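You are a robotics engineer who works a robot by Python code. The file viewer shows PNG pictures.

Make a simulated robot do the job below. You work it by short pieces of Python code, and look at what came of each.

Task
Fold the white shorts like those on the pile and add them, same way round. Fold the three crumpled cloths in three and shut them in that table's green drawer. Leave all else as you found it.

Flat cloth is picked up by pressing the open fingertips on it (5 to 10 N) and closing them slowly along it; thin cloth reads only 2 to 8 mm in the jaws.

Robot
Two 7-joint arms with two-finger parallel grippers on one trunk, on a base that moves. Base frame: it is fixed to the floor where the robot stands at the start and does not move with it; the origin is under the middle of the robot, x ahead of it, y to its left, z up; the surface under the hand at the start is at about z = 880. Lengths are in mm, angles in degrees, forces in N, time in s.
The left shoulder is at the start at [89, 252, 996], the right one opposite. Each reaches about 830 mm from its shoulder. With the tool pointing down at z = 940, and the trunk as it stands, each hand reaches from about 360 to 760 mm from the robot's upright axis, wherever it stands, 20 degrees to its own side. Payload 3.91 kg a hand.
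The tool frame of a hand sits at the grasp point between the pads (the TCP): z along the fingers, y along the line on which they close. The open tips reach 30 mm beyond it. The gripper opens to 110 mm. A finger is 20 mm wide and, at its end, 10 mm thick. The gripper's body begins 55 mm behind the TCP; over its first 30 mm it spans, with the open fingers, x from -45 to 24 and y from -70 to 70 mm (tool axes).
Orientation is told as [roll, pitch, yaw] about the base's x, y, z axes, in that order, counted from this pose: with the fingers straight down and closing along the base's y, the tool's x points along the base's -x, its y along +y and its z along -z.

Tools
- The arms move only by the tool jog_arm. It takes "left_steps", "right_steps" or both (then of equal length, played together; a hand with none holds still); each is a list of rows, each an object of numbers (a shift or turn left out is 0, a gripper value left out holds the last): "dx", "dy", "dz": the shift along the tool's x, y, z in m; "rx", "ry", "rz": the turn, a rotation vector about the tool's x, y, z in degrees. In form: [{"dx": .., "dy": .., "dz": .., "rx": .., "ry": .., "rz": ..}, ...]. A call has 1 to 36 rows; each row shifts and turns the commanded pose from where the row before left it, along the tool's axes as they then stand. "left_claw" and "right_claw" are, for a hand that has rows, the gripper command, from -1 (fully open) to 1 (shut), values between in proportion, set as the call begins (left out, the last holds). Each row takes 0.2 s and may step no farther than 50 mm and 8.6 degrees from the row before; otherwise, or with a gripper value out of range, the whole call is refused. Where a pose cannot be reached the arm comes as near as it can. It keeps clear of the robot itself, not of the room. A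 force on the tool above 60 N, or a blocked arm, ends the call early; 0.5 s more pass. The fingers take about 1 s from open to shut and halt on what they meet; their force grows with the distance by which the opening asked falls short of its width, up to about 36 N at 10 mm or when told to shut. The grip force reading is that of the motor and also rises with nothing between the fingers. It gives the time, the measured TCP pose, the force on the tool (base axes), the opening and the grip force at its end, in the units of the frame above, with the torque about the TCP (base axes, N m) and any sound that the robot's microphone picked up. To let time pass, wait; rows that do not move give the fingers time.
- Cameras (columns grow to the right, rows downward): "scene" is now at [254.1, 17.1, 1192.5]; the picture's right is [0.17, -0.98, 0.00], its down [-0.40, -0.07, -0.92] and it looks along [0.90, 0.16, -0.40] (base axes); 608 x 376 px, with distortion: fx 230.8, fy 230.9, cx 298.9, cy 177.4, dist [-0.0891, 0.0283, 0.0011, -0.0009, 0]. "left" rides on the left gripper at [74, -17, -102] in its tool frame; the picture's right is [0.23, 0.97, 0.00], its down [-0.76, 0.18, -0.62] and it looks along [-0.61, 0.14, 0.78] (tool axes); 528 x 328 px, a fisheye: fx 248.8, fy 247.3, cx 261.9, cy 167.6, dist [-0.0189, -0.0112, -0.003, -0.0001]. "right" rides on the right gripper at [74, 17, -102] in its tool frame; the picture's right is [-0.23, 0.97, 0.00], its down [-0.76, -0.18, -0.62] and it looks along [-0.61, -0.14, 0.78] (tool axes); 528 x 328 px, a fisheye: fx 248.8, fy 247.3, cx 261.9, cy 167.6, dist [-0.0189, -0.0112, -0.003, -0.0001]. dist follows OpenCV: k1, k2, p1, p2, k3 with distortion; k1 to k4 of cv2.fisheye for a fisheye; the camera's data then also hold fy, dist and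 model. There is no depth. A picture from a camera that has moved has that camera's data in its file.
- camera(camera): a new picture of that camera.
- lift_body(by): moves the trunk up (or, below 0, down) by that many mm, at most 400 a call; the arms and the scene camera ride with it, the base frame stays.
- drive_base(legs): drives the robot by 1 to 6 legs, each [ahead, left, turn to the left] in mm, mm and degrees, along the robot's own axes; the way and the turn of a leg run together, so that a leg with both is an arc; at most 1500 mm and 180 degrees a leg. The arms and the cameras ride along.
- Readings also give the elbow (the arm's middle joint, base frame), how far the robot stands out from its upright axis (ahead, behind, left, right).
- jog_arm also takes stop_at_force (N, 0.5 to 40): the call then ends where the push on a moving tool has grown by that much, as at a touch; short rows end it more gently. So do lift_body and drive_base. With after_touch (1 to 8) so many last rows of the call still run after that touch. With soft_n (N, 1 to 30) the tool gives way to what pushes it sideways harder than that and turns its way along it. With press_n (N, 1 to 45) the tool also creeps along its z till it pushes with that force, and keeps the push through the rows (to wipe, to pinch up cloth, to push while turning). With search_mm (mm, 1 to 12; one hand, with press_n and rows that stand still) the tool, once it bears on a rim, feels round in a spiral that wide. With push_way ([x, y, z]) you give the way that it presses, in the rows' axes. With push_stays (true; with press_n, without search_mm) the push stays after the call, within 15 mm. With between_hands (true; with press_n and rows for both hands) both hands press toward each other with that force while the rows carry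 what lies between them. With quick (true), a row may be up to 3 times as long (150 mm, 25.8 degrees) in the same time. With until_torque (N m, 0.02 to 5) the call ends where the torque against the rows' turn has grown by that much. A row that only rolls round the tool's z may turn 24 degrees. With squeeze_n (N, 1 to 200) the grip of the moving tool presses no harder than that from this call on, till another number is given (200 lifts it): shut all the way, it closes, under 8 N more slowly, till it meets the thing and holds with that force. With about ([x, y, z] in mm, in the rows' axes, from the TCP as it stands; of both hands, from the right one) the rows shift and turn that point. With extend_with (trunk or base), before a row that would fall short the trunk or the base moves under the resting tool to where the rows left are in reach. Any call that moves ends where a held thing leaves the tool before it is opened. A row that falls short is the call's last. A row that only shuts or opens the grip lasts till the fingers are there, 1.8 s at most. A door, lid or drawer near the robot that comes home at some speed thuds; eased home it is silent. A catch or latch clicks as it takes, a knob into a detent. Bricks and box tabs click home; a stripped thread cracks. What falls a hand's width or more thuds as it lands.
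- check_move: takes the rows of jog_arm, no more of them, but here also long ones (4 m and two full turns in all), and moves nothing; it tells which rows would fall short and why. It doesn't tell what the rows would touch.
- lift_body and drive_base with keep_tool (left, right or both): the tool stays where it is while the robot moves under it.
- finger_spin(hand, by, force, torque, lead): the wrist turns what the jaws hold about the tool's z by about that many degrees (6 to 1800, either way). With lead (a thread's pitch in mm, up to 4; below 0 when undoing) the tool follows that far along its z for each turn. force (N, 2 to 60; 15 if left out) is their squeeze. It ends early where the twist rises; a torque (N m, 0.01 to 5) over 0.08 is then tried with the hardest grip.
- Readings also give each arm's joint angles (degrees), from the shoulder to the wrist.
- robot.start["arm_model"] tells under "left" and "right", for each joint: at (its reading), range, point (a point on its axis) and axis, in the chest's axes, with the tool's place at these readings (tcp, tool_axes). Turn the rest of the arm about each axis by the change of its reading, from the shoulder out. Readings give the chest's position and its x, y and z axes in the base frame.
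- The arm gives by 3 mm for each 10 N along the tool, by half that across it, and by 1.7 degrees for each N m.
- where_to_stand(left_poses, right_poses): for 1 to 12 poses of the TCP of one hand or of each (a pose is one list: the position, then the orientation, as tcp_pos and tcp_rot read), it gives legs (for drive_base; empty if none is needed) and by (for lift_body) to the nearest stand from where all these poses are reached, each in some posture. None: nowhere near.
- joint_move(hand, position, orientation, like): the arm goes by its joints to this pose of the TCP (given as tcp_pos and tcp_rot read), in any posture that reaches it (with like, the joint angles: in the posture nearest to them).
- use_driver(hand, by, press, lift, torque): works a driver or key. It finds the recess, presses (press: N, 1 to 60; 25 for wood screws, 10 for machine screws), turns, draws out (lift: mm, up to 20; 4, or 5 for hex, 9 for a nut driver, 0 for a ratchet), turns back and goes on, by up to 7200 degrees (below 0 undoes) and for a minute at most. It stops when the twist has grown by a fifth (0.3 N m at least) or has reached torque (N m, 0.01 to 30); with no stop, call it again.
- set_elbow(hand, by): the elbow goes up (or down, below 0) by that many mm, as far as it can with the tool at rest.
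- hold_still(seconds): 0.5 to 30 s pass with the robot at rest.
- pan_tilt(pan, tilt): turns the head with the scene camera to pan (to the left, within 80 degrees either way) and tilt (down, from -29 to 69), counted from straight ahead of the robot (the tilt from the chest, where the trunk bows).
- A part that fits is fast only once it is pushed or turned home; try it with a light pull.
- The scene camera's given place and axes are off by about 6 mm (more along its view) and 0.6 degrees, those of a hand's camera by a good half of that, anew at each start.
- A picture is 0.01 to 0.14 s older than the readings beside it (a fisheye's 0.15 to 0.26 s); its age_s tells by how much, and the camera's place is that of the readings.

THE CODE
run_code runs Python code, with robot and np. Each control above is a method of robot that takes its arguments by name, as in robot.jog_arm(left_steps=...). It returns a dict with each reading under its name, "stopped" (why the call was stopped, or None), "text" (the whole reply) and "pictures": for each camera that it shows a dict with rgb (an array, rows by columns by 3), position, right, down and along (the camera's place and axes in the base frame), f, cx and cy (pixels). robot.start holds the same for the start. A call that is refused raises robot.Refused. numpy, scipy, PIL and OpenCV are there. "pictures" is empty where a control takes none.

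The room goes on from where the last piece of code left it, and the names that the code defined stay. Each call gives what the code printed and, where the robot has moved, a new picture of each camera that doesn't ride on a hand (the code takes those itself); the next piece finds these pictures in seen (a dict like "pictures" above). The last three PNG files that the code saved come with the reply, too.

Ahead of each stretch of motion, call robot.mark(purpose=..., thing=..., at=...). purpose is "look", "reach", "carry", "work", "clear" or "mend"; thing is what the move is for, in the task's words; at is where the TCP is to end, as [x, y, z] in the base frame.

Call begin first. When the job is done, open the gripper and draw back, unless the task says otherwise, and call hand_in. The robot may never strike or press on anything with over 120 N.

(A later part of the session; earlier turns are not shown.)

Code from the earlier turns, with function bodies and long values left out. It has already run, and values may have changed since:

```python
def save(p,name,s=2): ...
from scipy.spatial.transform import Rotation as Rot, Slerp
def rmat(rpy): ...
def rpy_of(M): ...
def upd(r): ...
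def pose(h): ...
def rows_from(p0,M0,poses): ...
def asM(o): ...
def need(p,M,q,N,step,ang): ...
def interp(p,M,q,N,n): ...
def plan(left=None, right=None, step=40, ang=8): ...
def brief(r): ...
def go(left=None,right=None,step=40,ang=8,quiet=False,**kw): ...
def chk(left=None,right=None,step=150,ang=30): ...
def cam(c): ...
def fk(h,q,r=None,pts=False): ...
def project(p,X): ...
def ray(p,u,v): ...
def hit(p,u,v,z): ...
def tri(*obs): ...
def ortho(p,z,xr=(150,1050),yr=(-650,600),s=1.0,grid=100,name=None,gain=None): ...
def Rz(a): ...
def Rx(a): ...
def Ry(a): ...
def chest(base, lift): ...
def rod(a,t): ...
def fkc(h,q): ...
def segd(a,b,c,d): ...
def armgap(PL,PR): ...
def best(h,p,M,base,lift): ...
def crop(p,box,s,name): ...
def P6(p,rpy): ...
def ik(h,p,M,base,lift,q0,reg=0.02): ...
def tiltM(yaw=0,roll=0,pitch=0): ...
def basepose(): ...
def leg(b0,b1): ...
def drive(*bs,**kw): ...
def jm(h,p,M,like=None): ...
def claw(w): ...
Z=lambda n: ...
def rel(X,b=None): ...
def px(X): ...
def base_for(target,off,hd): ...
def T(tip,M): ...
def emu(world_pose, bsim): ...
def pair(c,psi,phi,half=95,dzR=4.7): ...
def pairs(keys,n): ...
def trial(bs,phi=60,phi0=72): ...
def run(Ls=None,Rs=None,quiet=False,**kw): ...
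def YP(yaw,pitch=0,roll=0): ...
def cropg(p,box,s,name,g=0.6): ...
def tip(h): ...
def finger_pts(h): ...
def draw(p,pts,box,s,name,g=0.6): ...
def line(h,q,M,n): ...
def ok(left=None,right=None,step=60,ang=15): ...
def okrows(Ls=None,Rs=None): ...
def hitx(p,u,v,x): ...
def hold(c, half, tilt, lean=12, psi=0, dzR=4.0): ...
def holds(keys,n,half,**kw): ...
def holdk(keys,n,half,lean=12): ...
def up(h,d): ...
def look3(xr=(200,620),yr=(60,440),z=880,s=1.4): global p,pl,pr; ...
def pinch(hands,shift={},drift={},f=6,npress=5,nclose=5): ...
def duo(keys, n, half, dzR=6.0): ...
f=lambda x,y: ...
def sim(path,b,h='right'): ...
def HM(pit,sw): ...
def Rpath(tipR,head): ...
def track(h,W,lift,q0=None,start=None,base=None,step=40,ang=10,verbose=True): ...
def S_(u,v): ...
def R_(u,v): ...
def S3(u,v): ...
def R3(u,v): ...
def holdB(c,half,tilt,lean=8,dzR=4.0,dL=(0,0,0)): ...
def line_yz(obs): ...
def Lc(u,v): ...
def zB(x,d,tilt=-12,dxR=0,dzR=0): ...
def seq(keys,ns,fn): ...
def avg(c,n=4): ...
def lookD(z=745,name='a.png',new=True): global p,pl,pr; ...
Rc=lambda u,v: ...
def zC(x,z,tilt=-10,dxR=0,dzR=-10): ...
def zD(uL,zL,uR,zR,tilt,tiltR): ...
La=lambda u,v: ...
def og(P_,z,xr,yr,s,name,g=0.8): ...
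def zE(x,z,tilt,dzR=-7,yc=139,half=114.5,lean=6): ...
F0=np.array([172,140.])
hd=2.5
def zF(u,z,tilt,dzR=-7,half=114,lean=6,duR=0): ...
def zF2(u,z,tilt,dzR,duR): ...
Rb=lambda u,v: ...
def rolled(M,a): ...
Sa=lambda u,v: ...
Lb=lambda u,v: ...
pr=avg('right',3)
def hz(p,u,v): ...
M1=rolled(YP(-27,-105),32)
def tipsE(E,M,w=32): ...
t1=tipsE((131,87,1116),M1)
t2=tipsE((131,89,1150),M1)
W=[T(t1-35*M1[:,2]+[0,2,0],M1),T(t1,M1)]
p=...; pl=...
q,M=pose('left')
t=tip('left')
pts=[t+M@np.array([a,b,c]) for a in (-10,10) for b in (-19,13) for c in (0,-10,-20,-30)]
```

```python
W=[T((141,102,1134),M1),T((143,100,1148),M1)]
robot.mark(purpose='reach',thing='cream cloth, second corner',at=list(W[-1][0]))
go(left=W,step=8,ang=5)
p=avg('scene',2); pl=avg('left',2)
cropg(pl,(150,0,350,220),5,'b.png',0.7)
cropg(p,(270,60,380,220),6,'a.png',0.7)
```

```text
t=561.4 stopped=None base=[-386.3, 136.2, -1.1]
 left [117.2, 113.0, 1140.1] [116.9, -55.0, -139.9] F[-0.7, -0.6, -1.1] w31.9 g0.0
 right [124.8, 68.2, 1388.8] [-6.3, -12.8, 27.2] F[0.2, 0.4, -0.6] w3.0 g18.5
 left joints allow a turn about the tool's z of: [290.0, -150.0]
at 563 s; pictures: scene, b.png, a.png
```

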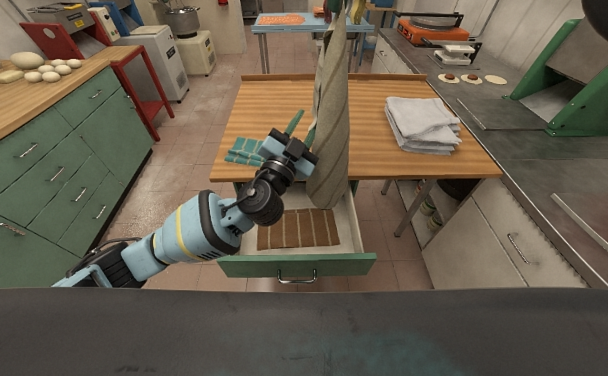

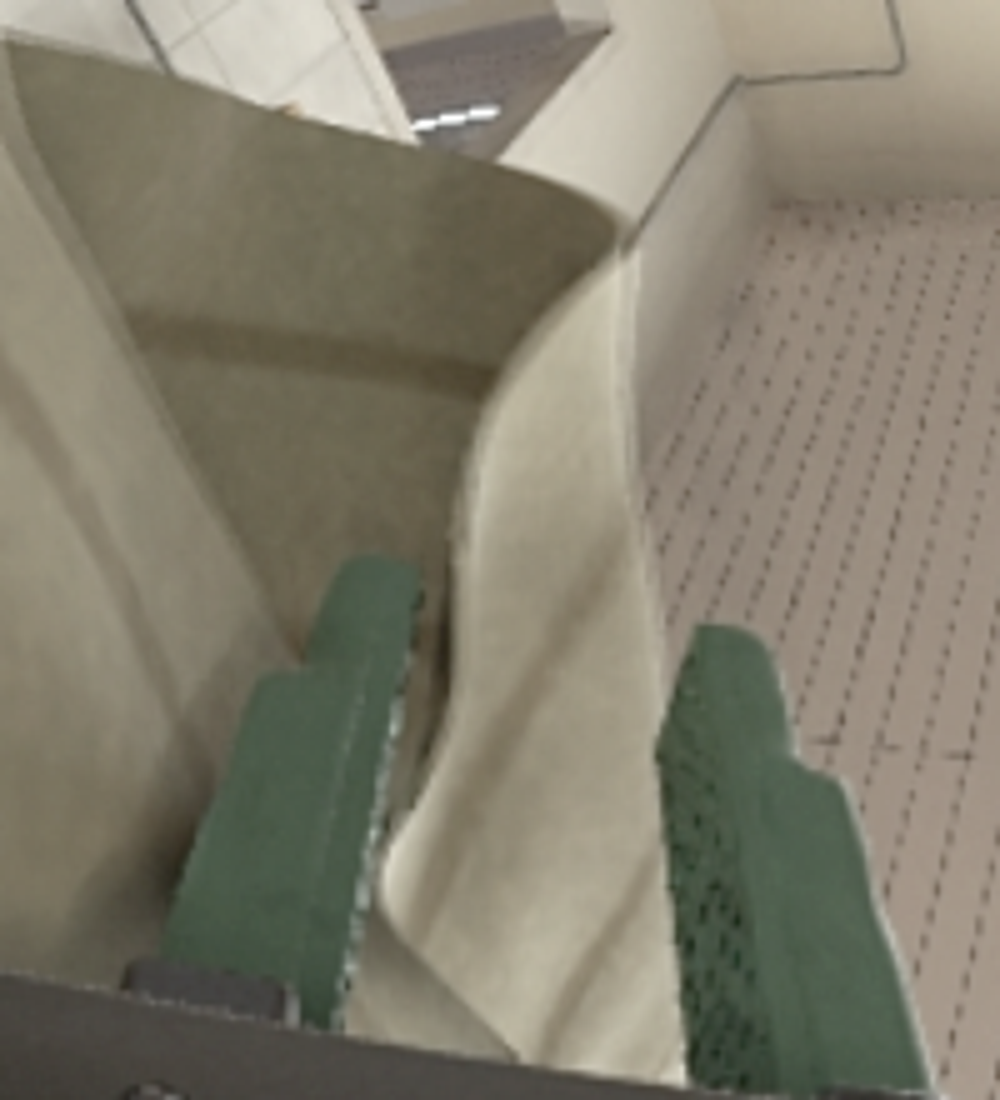

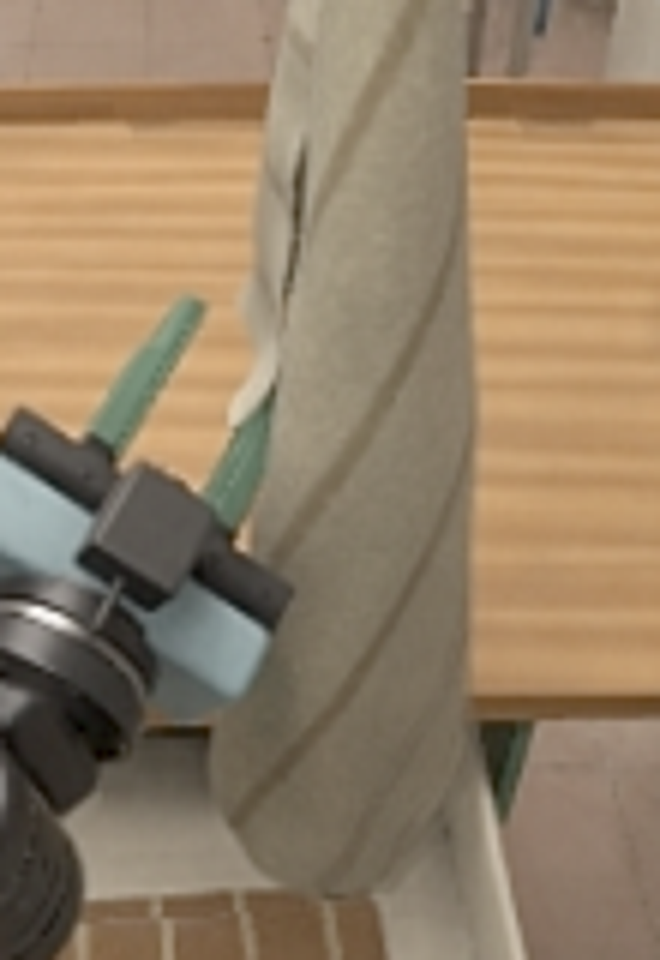

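```python
q,M=pose('left'); t=tip('left')
for uv in [(460,520),(457,620),(450,720),(420,810)]:
    X,e=tri((p,270+232/6-.5,60+425/6-.5),(pl,150+uv[0]/5-.5,uv[1]/5-.5)); print(uv,X.round(),e,((X-t)@M).round())
robot.mark(purpose='reach',thing='cream cloth, second corner',at=list(q))
r=upd(robot.jog_arm(left_steps=Z(3),left_claw=1,squeeze_n=20)); brief(r)
p=avg('scene',2); pl=avg('left',2)
cropg(pl,(150,0,350,220),5,'b.png',0.7)
cropg(p,(270,0,380,220),5,'a.png',0.7)
```

```text
(460, 520) [ 136.  104. 1118.] [np.float64(1.8), np.float64(1.8)] [ 23. -14. -16.]
(457, 620) [ 127.  105. 1124.] [np.float64(1.6), np.float64(1.6)] [ 15. -12. -22.]
(450, 720) [ 119.  105. 1130.] [np.float64(1.7), np.float64(1.7)] [  6. -11. -27.]
(420, 810) [ 111.  105. 1135.] [np.float64(2.9), np.float64(2.9)] [ -1. -11. -33.]
t=565.5 stopped=None base=[-386.3, 136.2, -1.1]
 left [117.2, 113.2, 1139.6] [116.9, -55.0, -139.9] F[-0.7, -0.7, -1.0] w2.1 g21.4
 right [124.8, 68.2, 1388.8] [-6.3, -12.8, 27.2] F[0.1, 0.5, -0.7] w3.0 g18.1
 left joints allow a turn about the tool's z of: [290.0, -150.0]
at 566 s; pictures: scene, b.png, a.png
```

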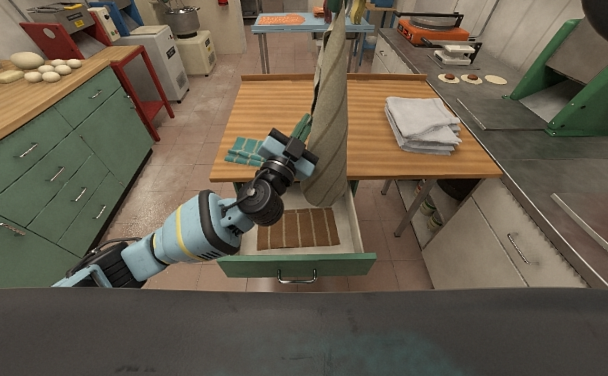

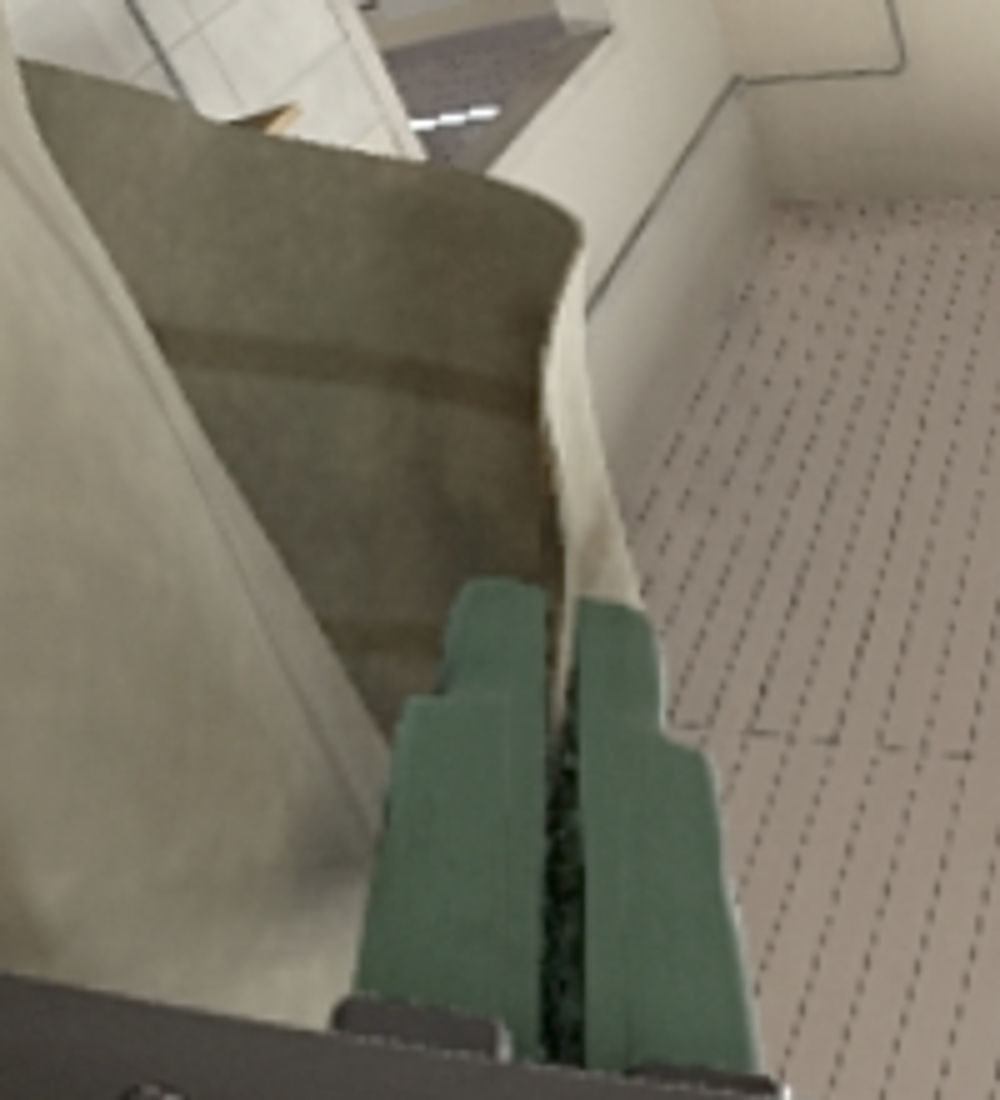

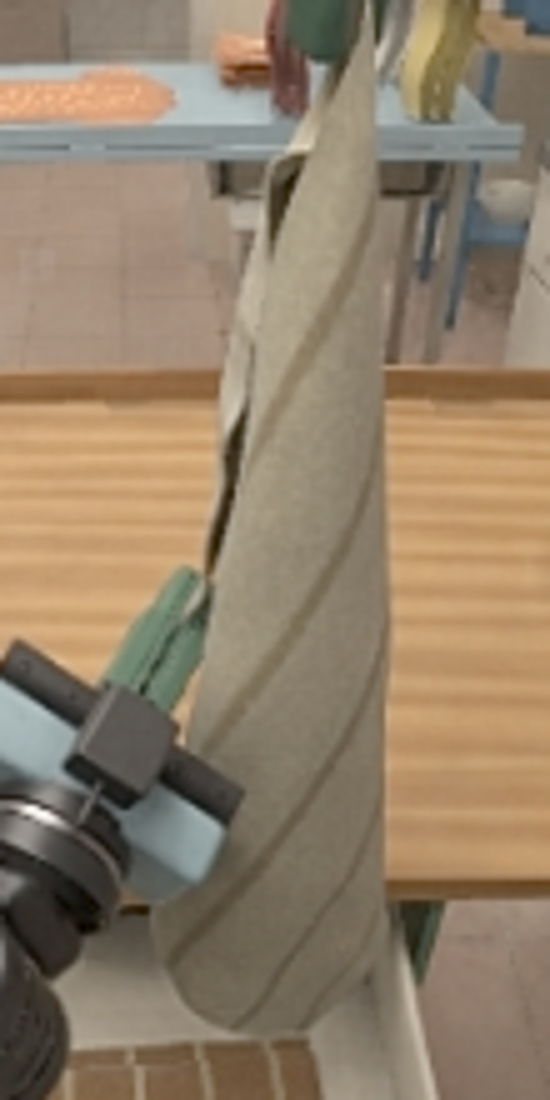

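```python
from scipy.spatial.transform import Slerp
def sl(A,B,s): return Slerp([0,1],Rot.from_matrix([A,B]))([float(np.clip(s,0,1))]).as_matrix()[0]
def hold2(c,half,tilt,leanL,leanR,psi=0,dzR=0,duR=0):
    c=np.array(c,float); G=Rz(psi)@Ry(tilt); e=Rz(psi)@[0,half,0.]
    return T(c+e,G@YP(-90,-leanL)), T(c-e+[0,0,dzR]+Rz(psi)@[duR,0,0.],G@YP(90,-leanR))
def spread(c1,half,tilt,leanL,leanR,n=14,dmid=None,rfast=1.5):
    tl,tr=tip('left'),tip('right'); ML,MR=pose('left')[1],pose('right')[1]
    (qL,ML1),(qR,MR1)=hold2(c1,half,tilt,leanL,leanR)
    c0=(tl+tr)/2; d0=np.linalg.norm(tl-tr); u0=(tl-tr)/d0; u1=np.array([0,1.,0]); om=np.arccos(u0@u1)
    Ls=[];Rs=[]
    for i in range(1,n+1):
        s=i/n; s=s*s*(3-2*s)*0.5+0.5*s
        u=(np.sin((1-s)*om)*u0+np.sin(s*om)*u1)/np.sin(om); d=d0+(2*half-d0)*min(1,3*s); c=c0+(np.array(c1,float)-c0)*s
        Ls.append(T(c+u*d/2,sl(ML,ML1,s))); Rs.append(T(c-u*d/2,sl(MR,MR1,s*rfast)))
    return Ls,Rs
Ls,Rs=spread((120,137,1228),100,-12,14,22,n=22)
for a,b in zip(Ls[1::3],Rs[1::3]):
    tl=a[0]+30*a[1][:,2]; tr=b[0]+30*b[1][:,2]; u=(tr-tl)/np.linalg.norm(tr-tl)
    print(tl.round(),tr.round(),(u@a[1]).round(2),(-u@b[1]).round(2))
print(ok(left=Ls,right=Rs))
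```

```text
[ 142.  111. 1149.] [ 131.   63. 1355.] [-0.91  0.34  0.24] [0.07 0.27 0.96]
[ 139.  134. 1154.] [ 130.   53. 1344.] [-0.95  0.25  0.17] [-0.05  0.36  0.93]
[ 136.  160. 1164.] [ 128.   44. 1326.] [-0.98  0.15  0.11] [-0.25  0.38  0.89]
[ 132.  186. 1176.] [ 125.   35. 1306.] [-0.99  0.05  0.09] [-0.48  0.28  0.83]
[ 128.  208. 1191.] [ 124.   30. 1282.] [-0.99 -0.02  0.11] [-0.66  0.07  0.75]
[ 124.  224. 1207.] [ 122.   31. 1258.] [-0.99 -0.04  0.17] [-0.8   0.04  0.59]
[ 121.  234. 1221.] [ 121.   34. 1238.] [-0.98 -0.02  0.22] [-0.89  0.01  0.45]
True
at 566 s; pictures: scene
```

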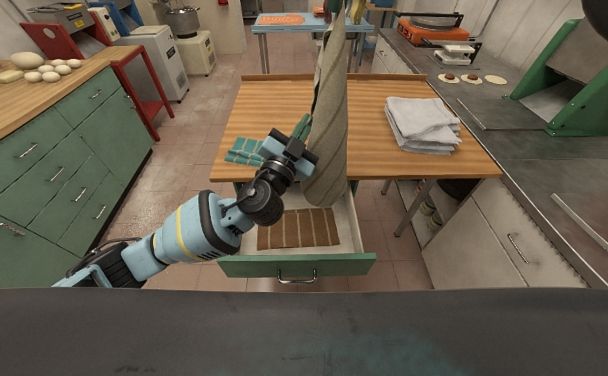

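```python
robot.mark(purpose='work',thing='cream cloth',at=list(Ls[-1][0]))
run(Ls,Rs)
robot.hold_still(seconds=1.0)
p=avg('scene',3); pl=avg('left',2); pr=avg('right',2)
cropg(p,(220,30,390,260),5,'a.png',0.7)
cropg(pl,(0,0,528,328),2,'b.png',0.7);cropg(pr,(0,0,528,328),2,'c.png',0.7)
```

```text
t=571.0 stopped=None base=[-386.3, 136.2, -1.1]
 left [114.0, 243.7, 1257.3] [12.3, -13.4, -92.8] F[-0.3, -0.2, -0.2] w2.1 g22.5
 right [114.5, 25.0, 1255.1] [-12.7, -21.4, 94.4] F[0.1, 0.5, -0.5] w3.0 g18.4
 left joints allow a turn about the tool's z of: [140.0, -200.0] | right joints allow a turn about the tool's z of: [210.0, -140.0]
at 572 s; pictures: scene, a.png, b.png, c.png
```

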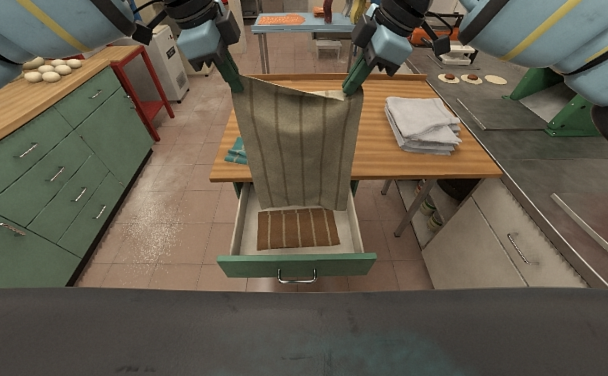

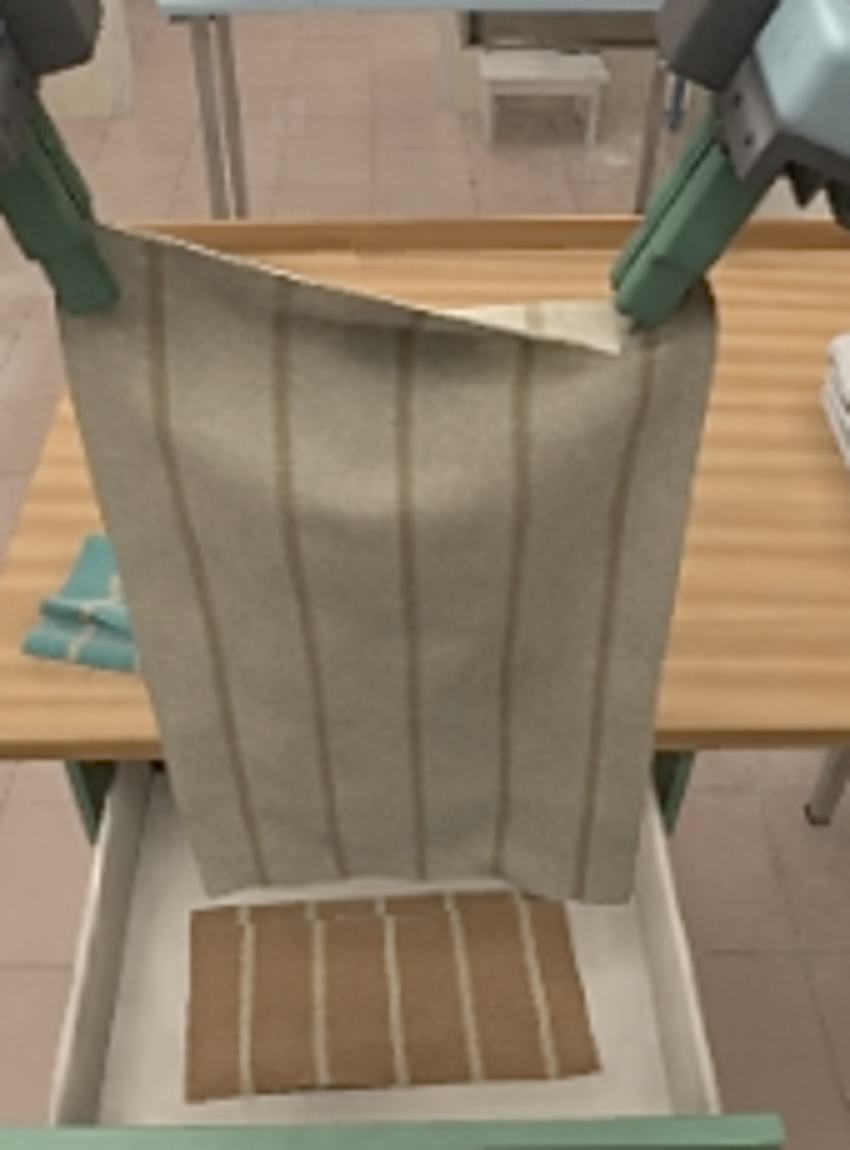

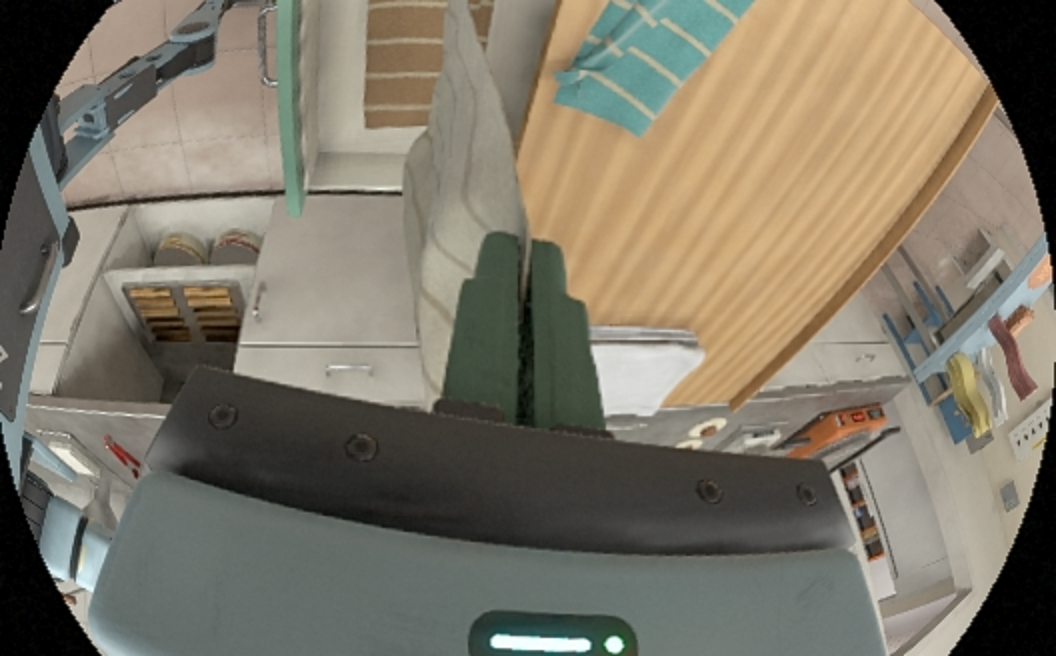

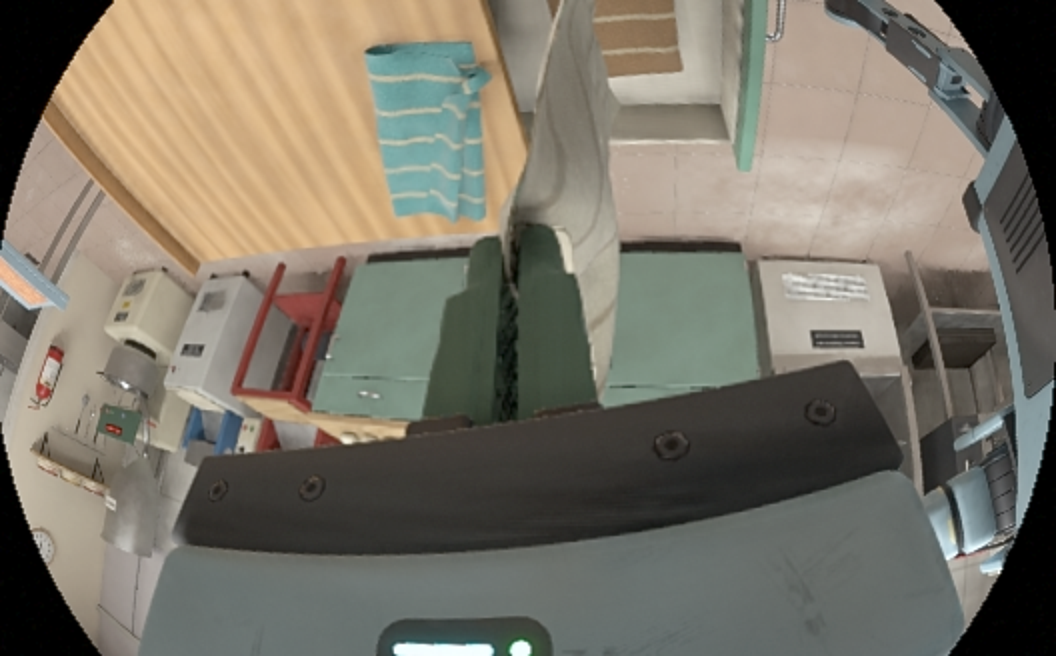

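```python
a_,b_=hold2((120,132,1228),121,-12,14,22)
a_=(pose('left')[0]+[0,10,0],pose('left')[1]); b_=(pose('right')[0]+[0,-28,0],pose('right')[1])
robot.mark(purpose='work',thing='cream cloth',at=list(b_[0]))
go(left=[a_],right=[b_],step=3,stop_at_force=1.5)
print(tip('left'),tip('right'))
p=avg('scene',3); pl=avg('left',2); pr=avg('right',2)
cropg(p,(220,30,390,260),5,'a.png',0.7)
cropg(pr,(180,0,360,220),5,'c.png',0.7)
```

```text
t=573.6 stopped=stopped in row 4 (right hand): the force on the tool changed by as much as was asked; the commanded pose now lies on the row's line, as far along as the tool got base=[-386.3, 136.3, -1.1]
 left [114.0, 246.4, 1257.1] [12.4, -13.5, -92.7] F[-0.2, -0.7, -0.4] w2.1 g21.8
 right [114.1, 20.0, 1255.3] [-12.7, -21.4, 94.4] F[0.1, 1.1, -0.5] w3.0 g18.5
 left joints allow a turn about the tool's z of: [140.0, -200.0] | right joints allow a turn about the tool's z of: [210.0, -140.0] | stopped in row 4 (right hand): the force on the tool changed by as much as was asked; the commanded pose now lies on the row's line, as far along as the tool got
[ 120.11270074  239.26414221 1228.60939763] [ 119.85670396   31.15301666 1228.05168668]
at 574 s; pictures: scene, a.png, c.png
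```

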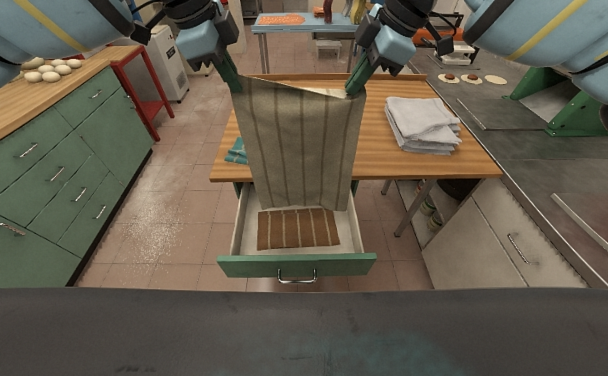

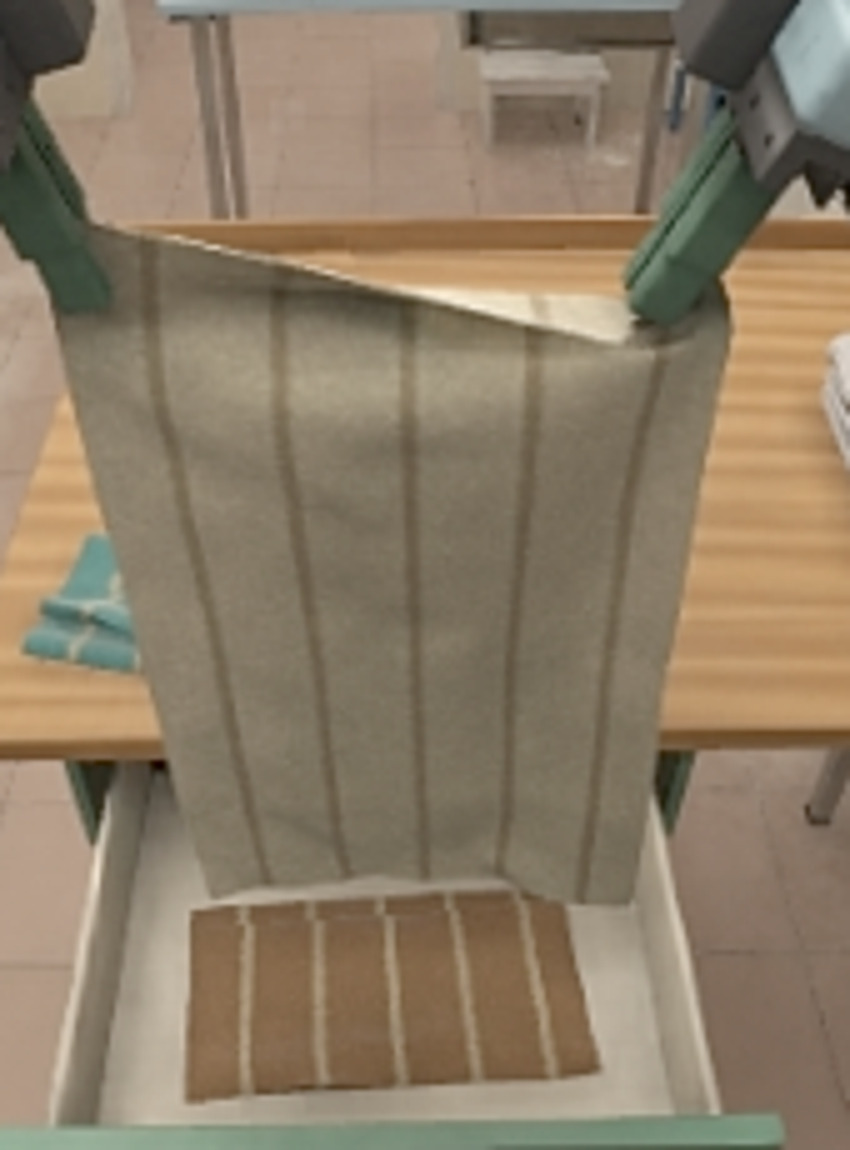

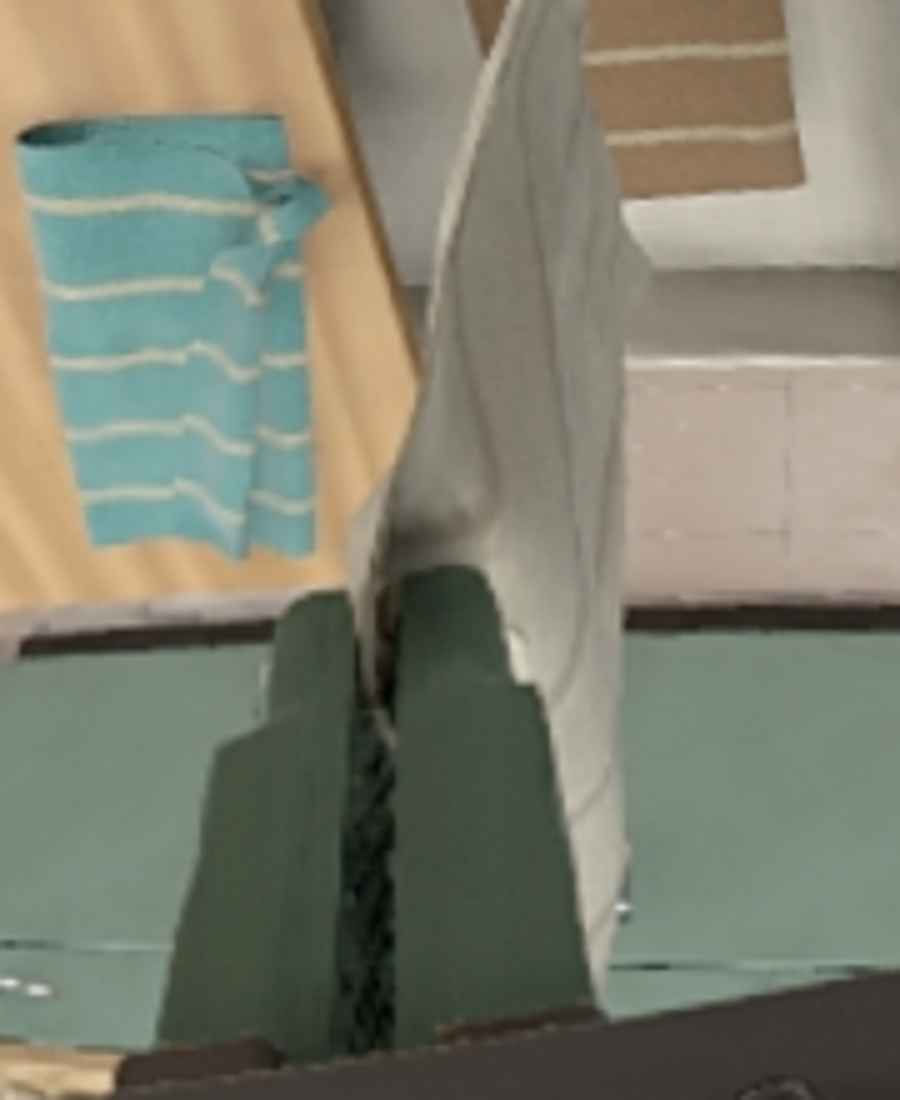

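```python
def sc(u,v,box=(220,30),s=5): return box[0]+u/s-.5, box[1]+v/s-.5
for nm,uv in [('botL',(210,898)),('botR',(636,903)),('botmid',(420,878)),('topL',(90,224)),('tipL',(80,312)),('tipR',(655,322)),('bulgeR',(733,330)),('ear',(622,342)),('midR',(690,600)),('midL',(125,600))]:
    print(nm,[hitx(p,*sc(*uv),x).round() for x in (100,120,140)])
pts=[(120,y,z) for y in (0,260) for z in range(840,1241,50)]
draw(pl,pts,(130,0,400,220),4,'b.png',0.7);draw(pr,pts,(130,0,400,220),4,'c.png',0.7);draw(p,pts,(220,30,390,260),5,'a.png',0.7);
```

```text
botL [array([100., 237., 865.]), array([120., 242., 835.]), array([140., 248., 806.])]
botR [array([100., -17., 852.]), array([120., -25., 822.]), array([140., -32., 792.])]
botmid [array([100., 114., 882.]), array([120., 113., 854.]), array([140., 111., 825.])]
topL [array([ 100.,  230., 1264.]), array([ 120.,  235., 1255.]), array([ 140.,  240., 1247.])]
tipL [array([ 100.,  240., 1232.]), array([ 120.,  245., 1222.]), array([ 140.,  251., 1212.])]
tipR [array([ 100.,   33., 1226.]), array([ 120.,   28., 1216.]), array([ 140.,   23., 1205.])]
bulgeR [array([ 100.,    4., 1223.]), array([ 120.,   -3., 1212.]), array([ 140.,   -9., 1202.])]
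ear [array([ 100.,   44., 1218.]), array([ 120.,   40., 1207.]), array([ 140.,   35., 1196.])]
midR [array([ 100.,   -4., 1092.]), array([ 120.,  -11., 1075.]), array([ 140.,  -18., 1057.])]
midL [array([ 100.,  247., 1096.]), array([ 120.,  252., 1079.]), array([ 140.,  258., 1061.])]
at 574 s; pictures: b.png, c.png, a.png
```

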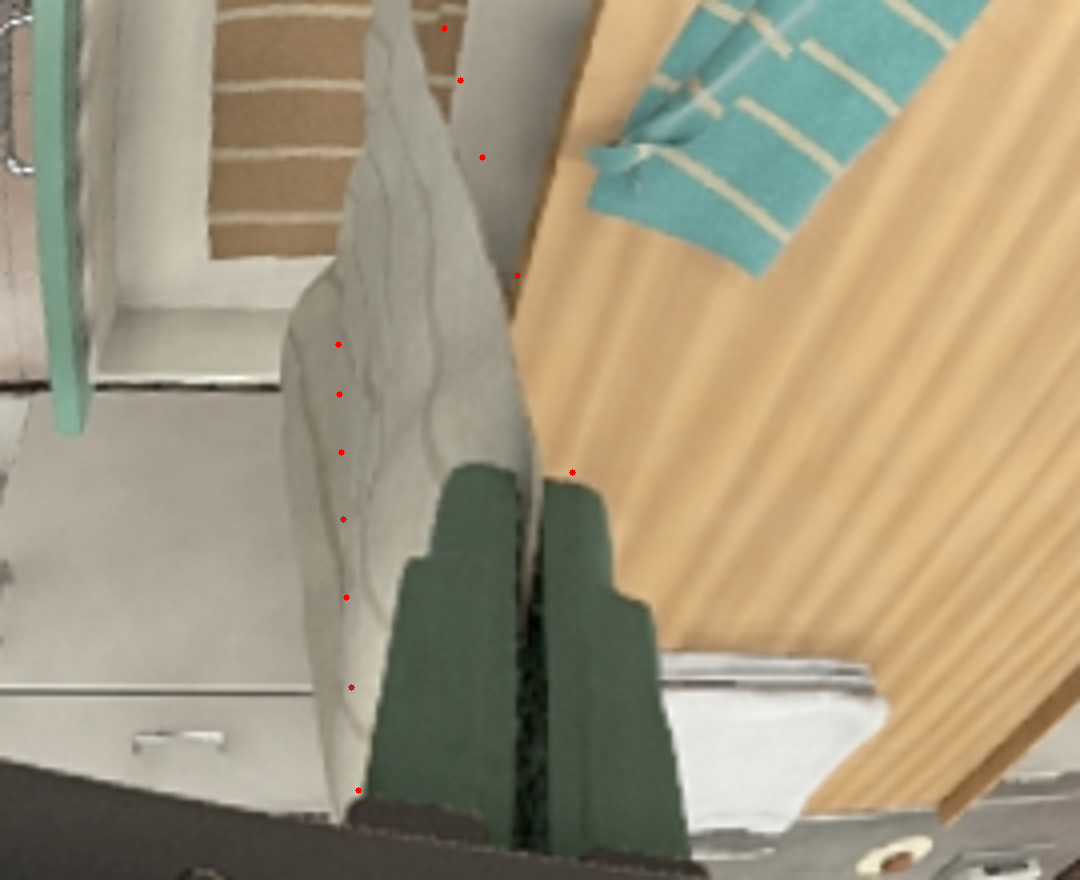

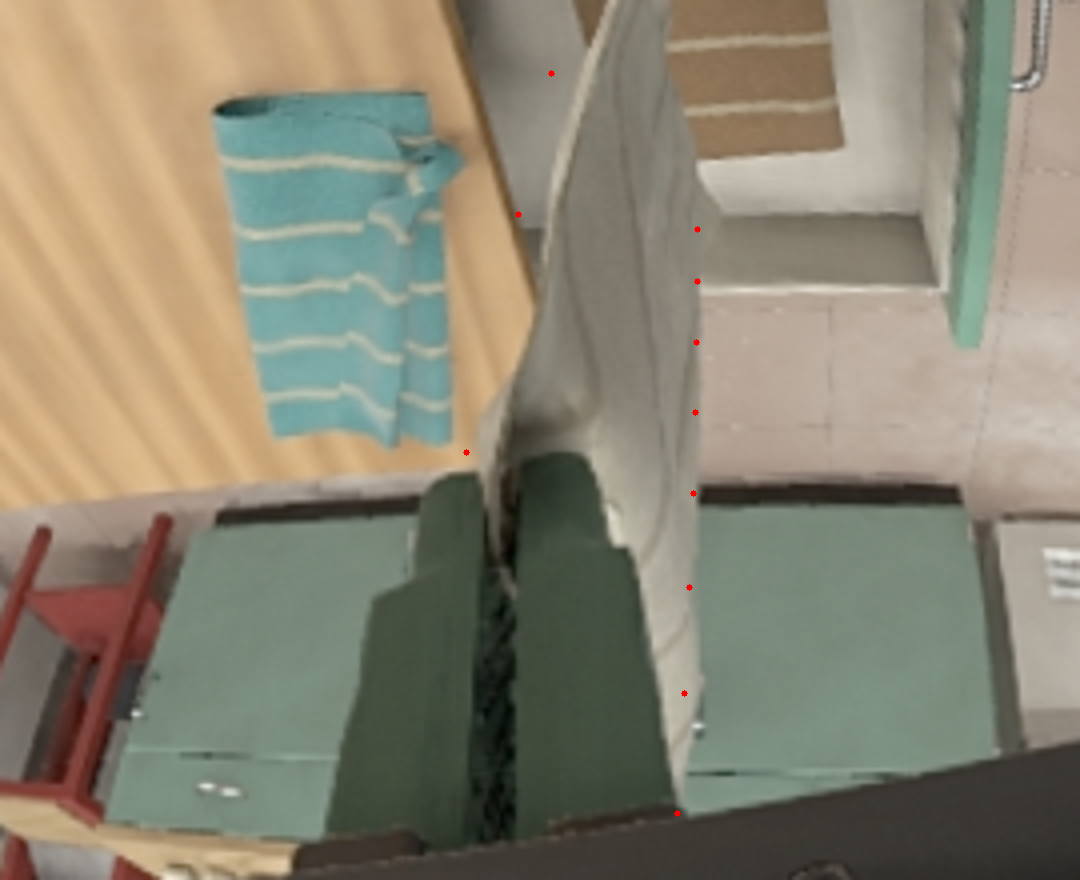

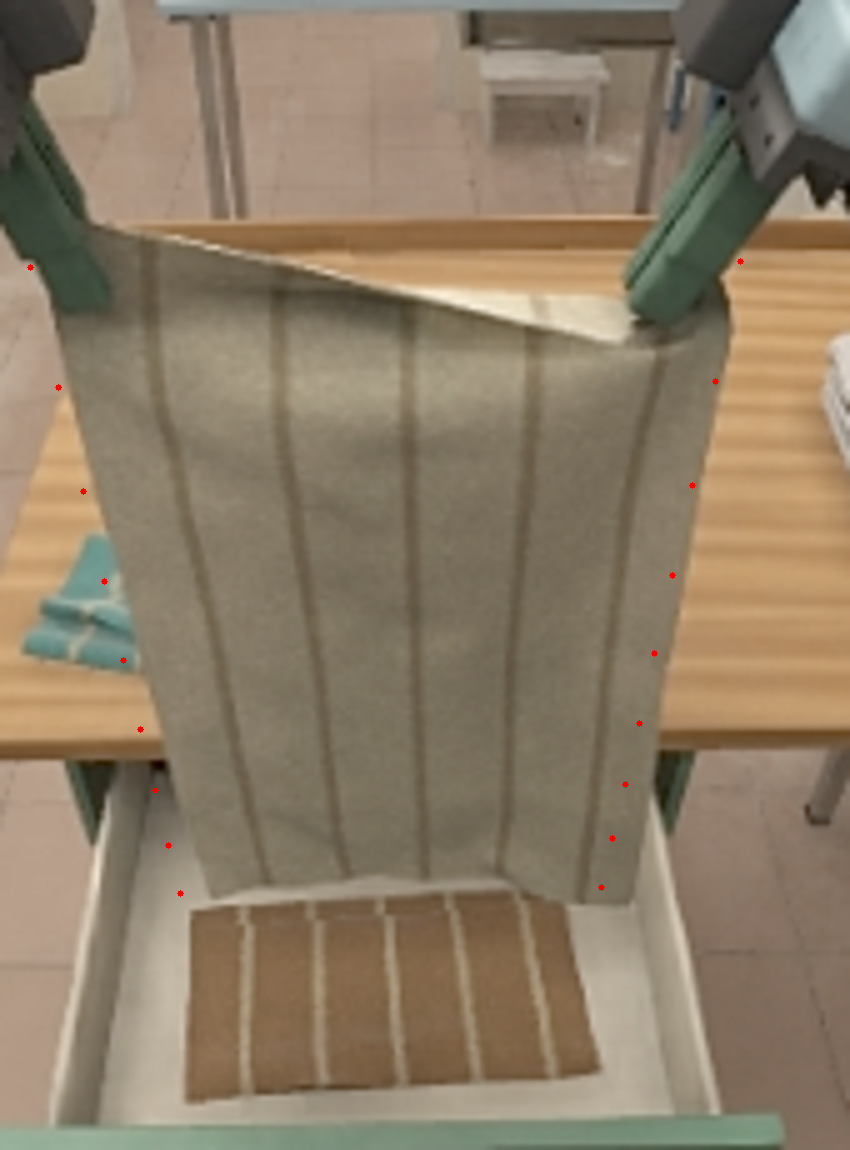

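```python
for uv in [(283,345),(290,318),(286,370)]:
    print('botR',tri((p,*sc(636,903)),(pl,*sc(*uv,(130,0),4))))
for uv in [(722,215),(700,175)]:
    print('botL',tri((p,*sc(210,898)),(pr,*sc(*uv,(130,0),4))))
print(F0,hd)
```

```text
botR (array([ 92.27351608,  -7.73451736, 849.86705272]), [np.float64(11.4), np.float64(11.4)])
botR (array([ 98.06962989,  -5.88545564, 833.90277352]), [np.float64(18.0), np.float64(18.0)])
botR (array([ 91.718479  , -11.4604671 , 859.29194139]), [np.float64(4.2), np.float64(4.2)])
botL (array([104.09645323, 237.91725099, 858.20829292]), [np.float64(0.3), np.float64(0.3)])
botL (array([119.35889991, 237.85526406, 826.49256116]), [np.float64(7.7), np.float64(7.7)])
[172. 140.] 2.5
at 574 s; pictures: none, as the robot has not moved
```

```python
def zC(x,z,tilt,dzR=-5,yc=159,half=104): return hold2((x,yc,z),half,tilt,12,22,0,dzR)
keysA=[(120,1228,-12,0,135),(165,1190,-14,-5,152),(190,1140,-15,-5,159)]
Ls,Rs=seq(keysA,(4,5),zC)
keysB=[(190,1140,-15),(125,1105,-10),(50,1048,-3),(14,996,2)]
Ls2,Rs2=seq(keysB,(5,6,5),zC)
print(ok(left=Ls+Ls2,right=Rs+Rs2))
robot.mark(purpose='carry',thing='cream cloth',at=list(Ls[-1][0]))
run(Ls,Rs); robot.hold_still(seconds=1.0)
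p=avg('scene',3); pl=avg('left',2); pr=avg('right',2)
cropg(p,(220,70,390,280),5,'a.png',0.7)
cropg(pl,(130,0,400,220),4,'b.png',0.7);cropg(pr,(130,0,400,220),4,'c.png',0.7)
```

```text
True
t=576.9 stopped=None base=[-386.3, 136.2, -1.1]
 left [182.1, 268.2, 1168.4] [15.0, -11.8, -93.3] F[-0.3, -0.8, -0.3] w2.1 g21.9
 right [182.2, 44.1, 1161.6] [-15.9, -21.1, 96.1] F[-0.2, 1.0, -0.4] w3.0 g18.2
 left joints allow a turn about the tool's z of: [130.0, -210.0] | right joints allow a turn about the tool's z of: [210.0, -130.0]
at 578 s; pictures: scene, a.png, b.png, c.png
```

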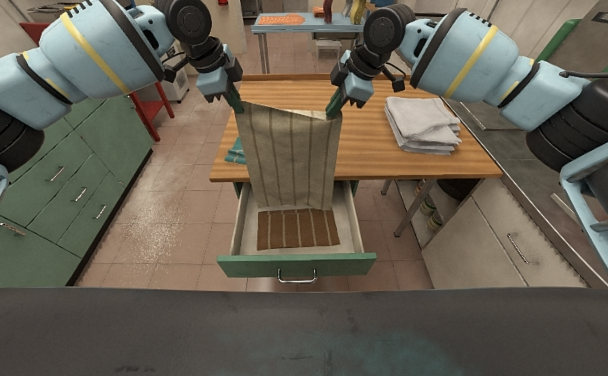

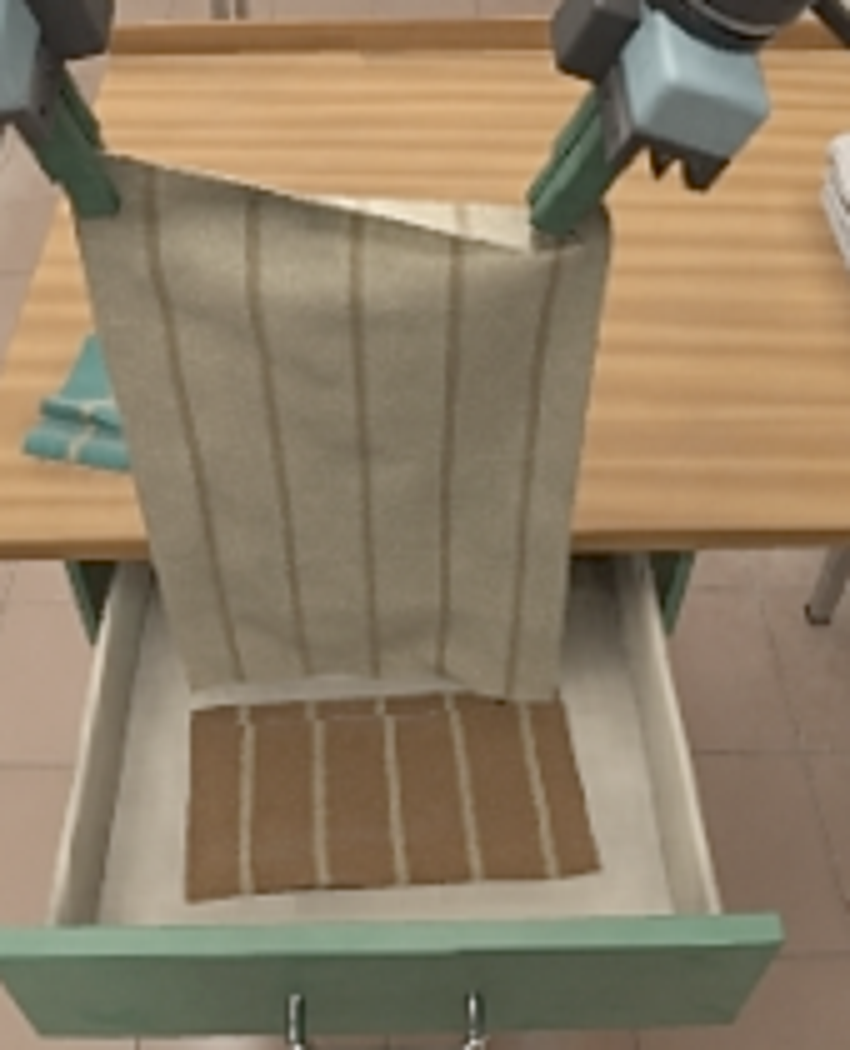

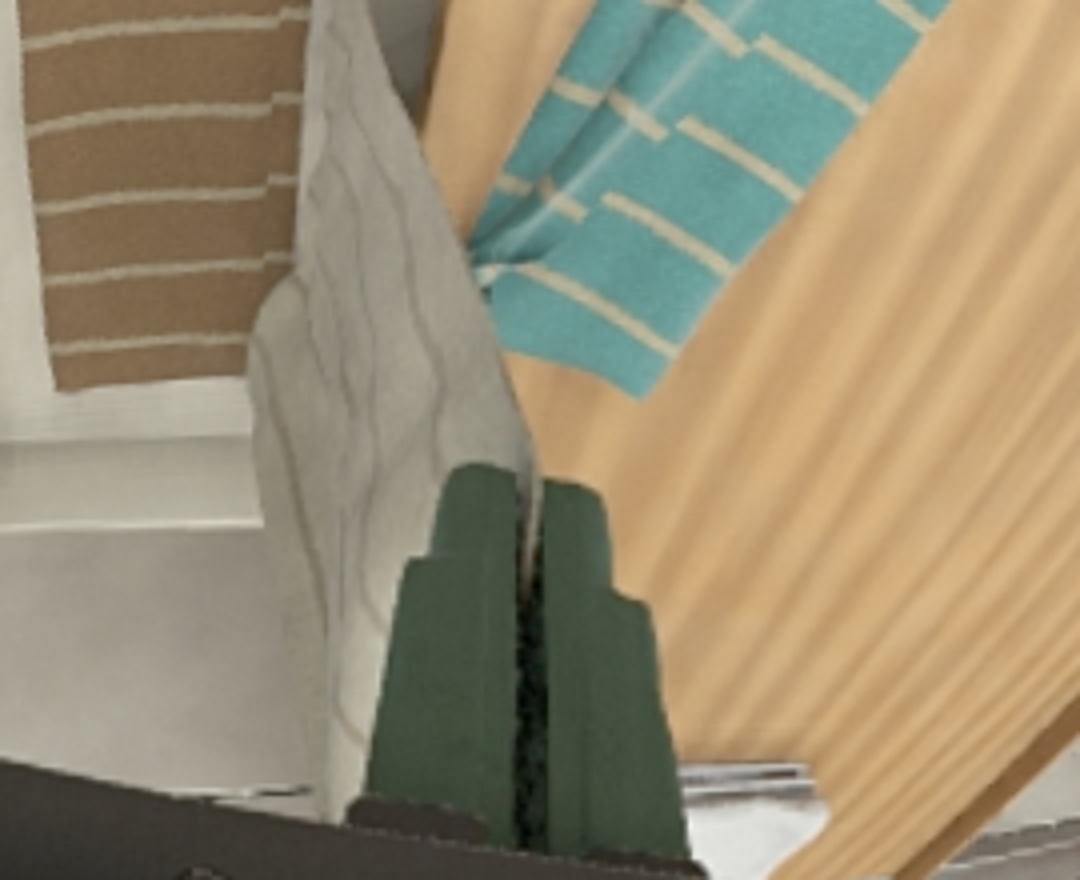

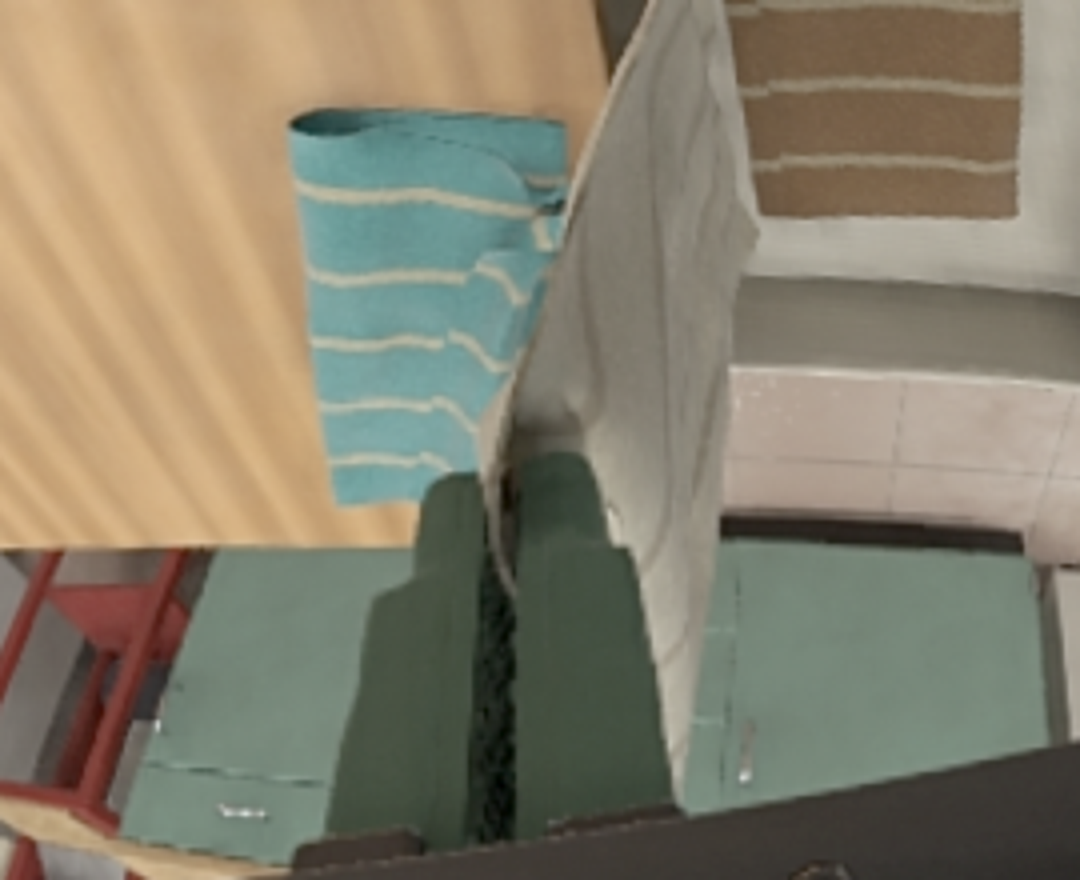

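```python
keysB=[(190,1140,-15),(197,1127,-15),(132,1108,-10),(56,1051,-3),(18,996,2)]
Ls2,Rs2=seq(keysB,(2,5,6,5),zC)
robot.mark(purpose='work',thing='cream cloth',at=list(Ls2[-1][0]))
run(Ls2,Rs2)
lookD(752)
cropg(pl,(100,0,430,220),3,'b.png',0.7);cropg(pr,(100,0,430,220),3,'c.png',0.7)
```

```text
t=582.5 stopped=None base=[-386.3, 136.2, -1.1]
 left [19.3, 270.1, 1025.5] [-1.7, -12.1, -89.5] F[-0.4, -0.7, 0.0] w2.1 g22.2
 right [20.2, 44.0, 1018.8] [1.8, -22.4, 89.2] F[-0.1, 1.3, -0.2] w3.0 g18.2
 left joints allow a turn about the tool's z of: [150.0, -190.0] | right joints allow a turn about the tool's z of: [190.0, -150.0]
at 583 s; pictures: scene, a.png, b.png, c.png
```

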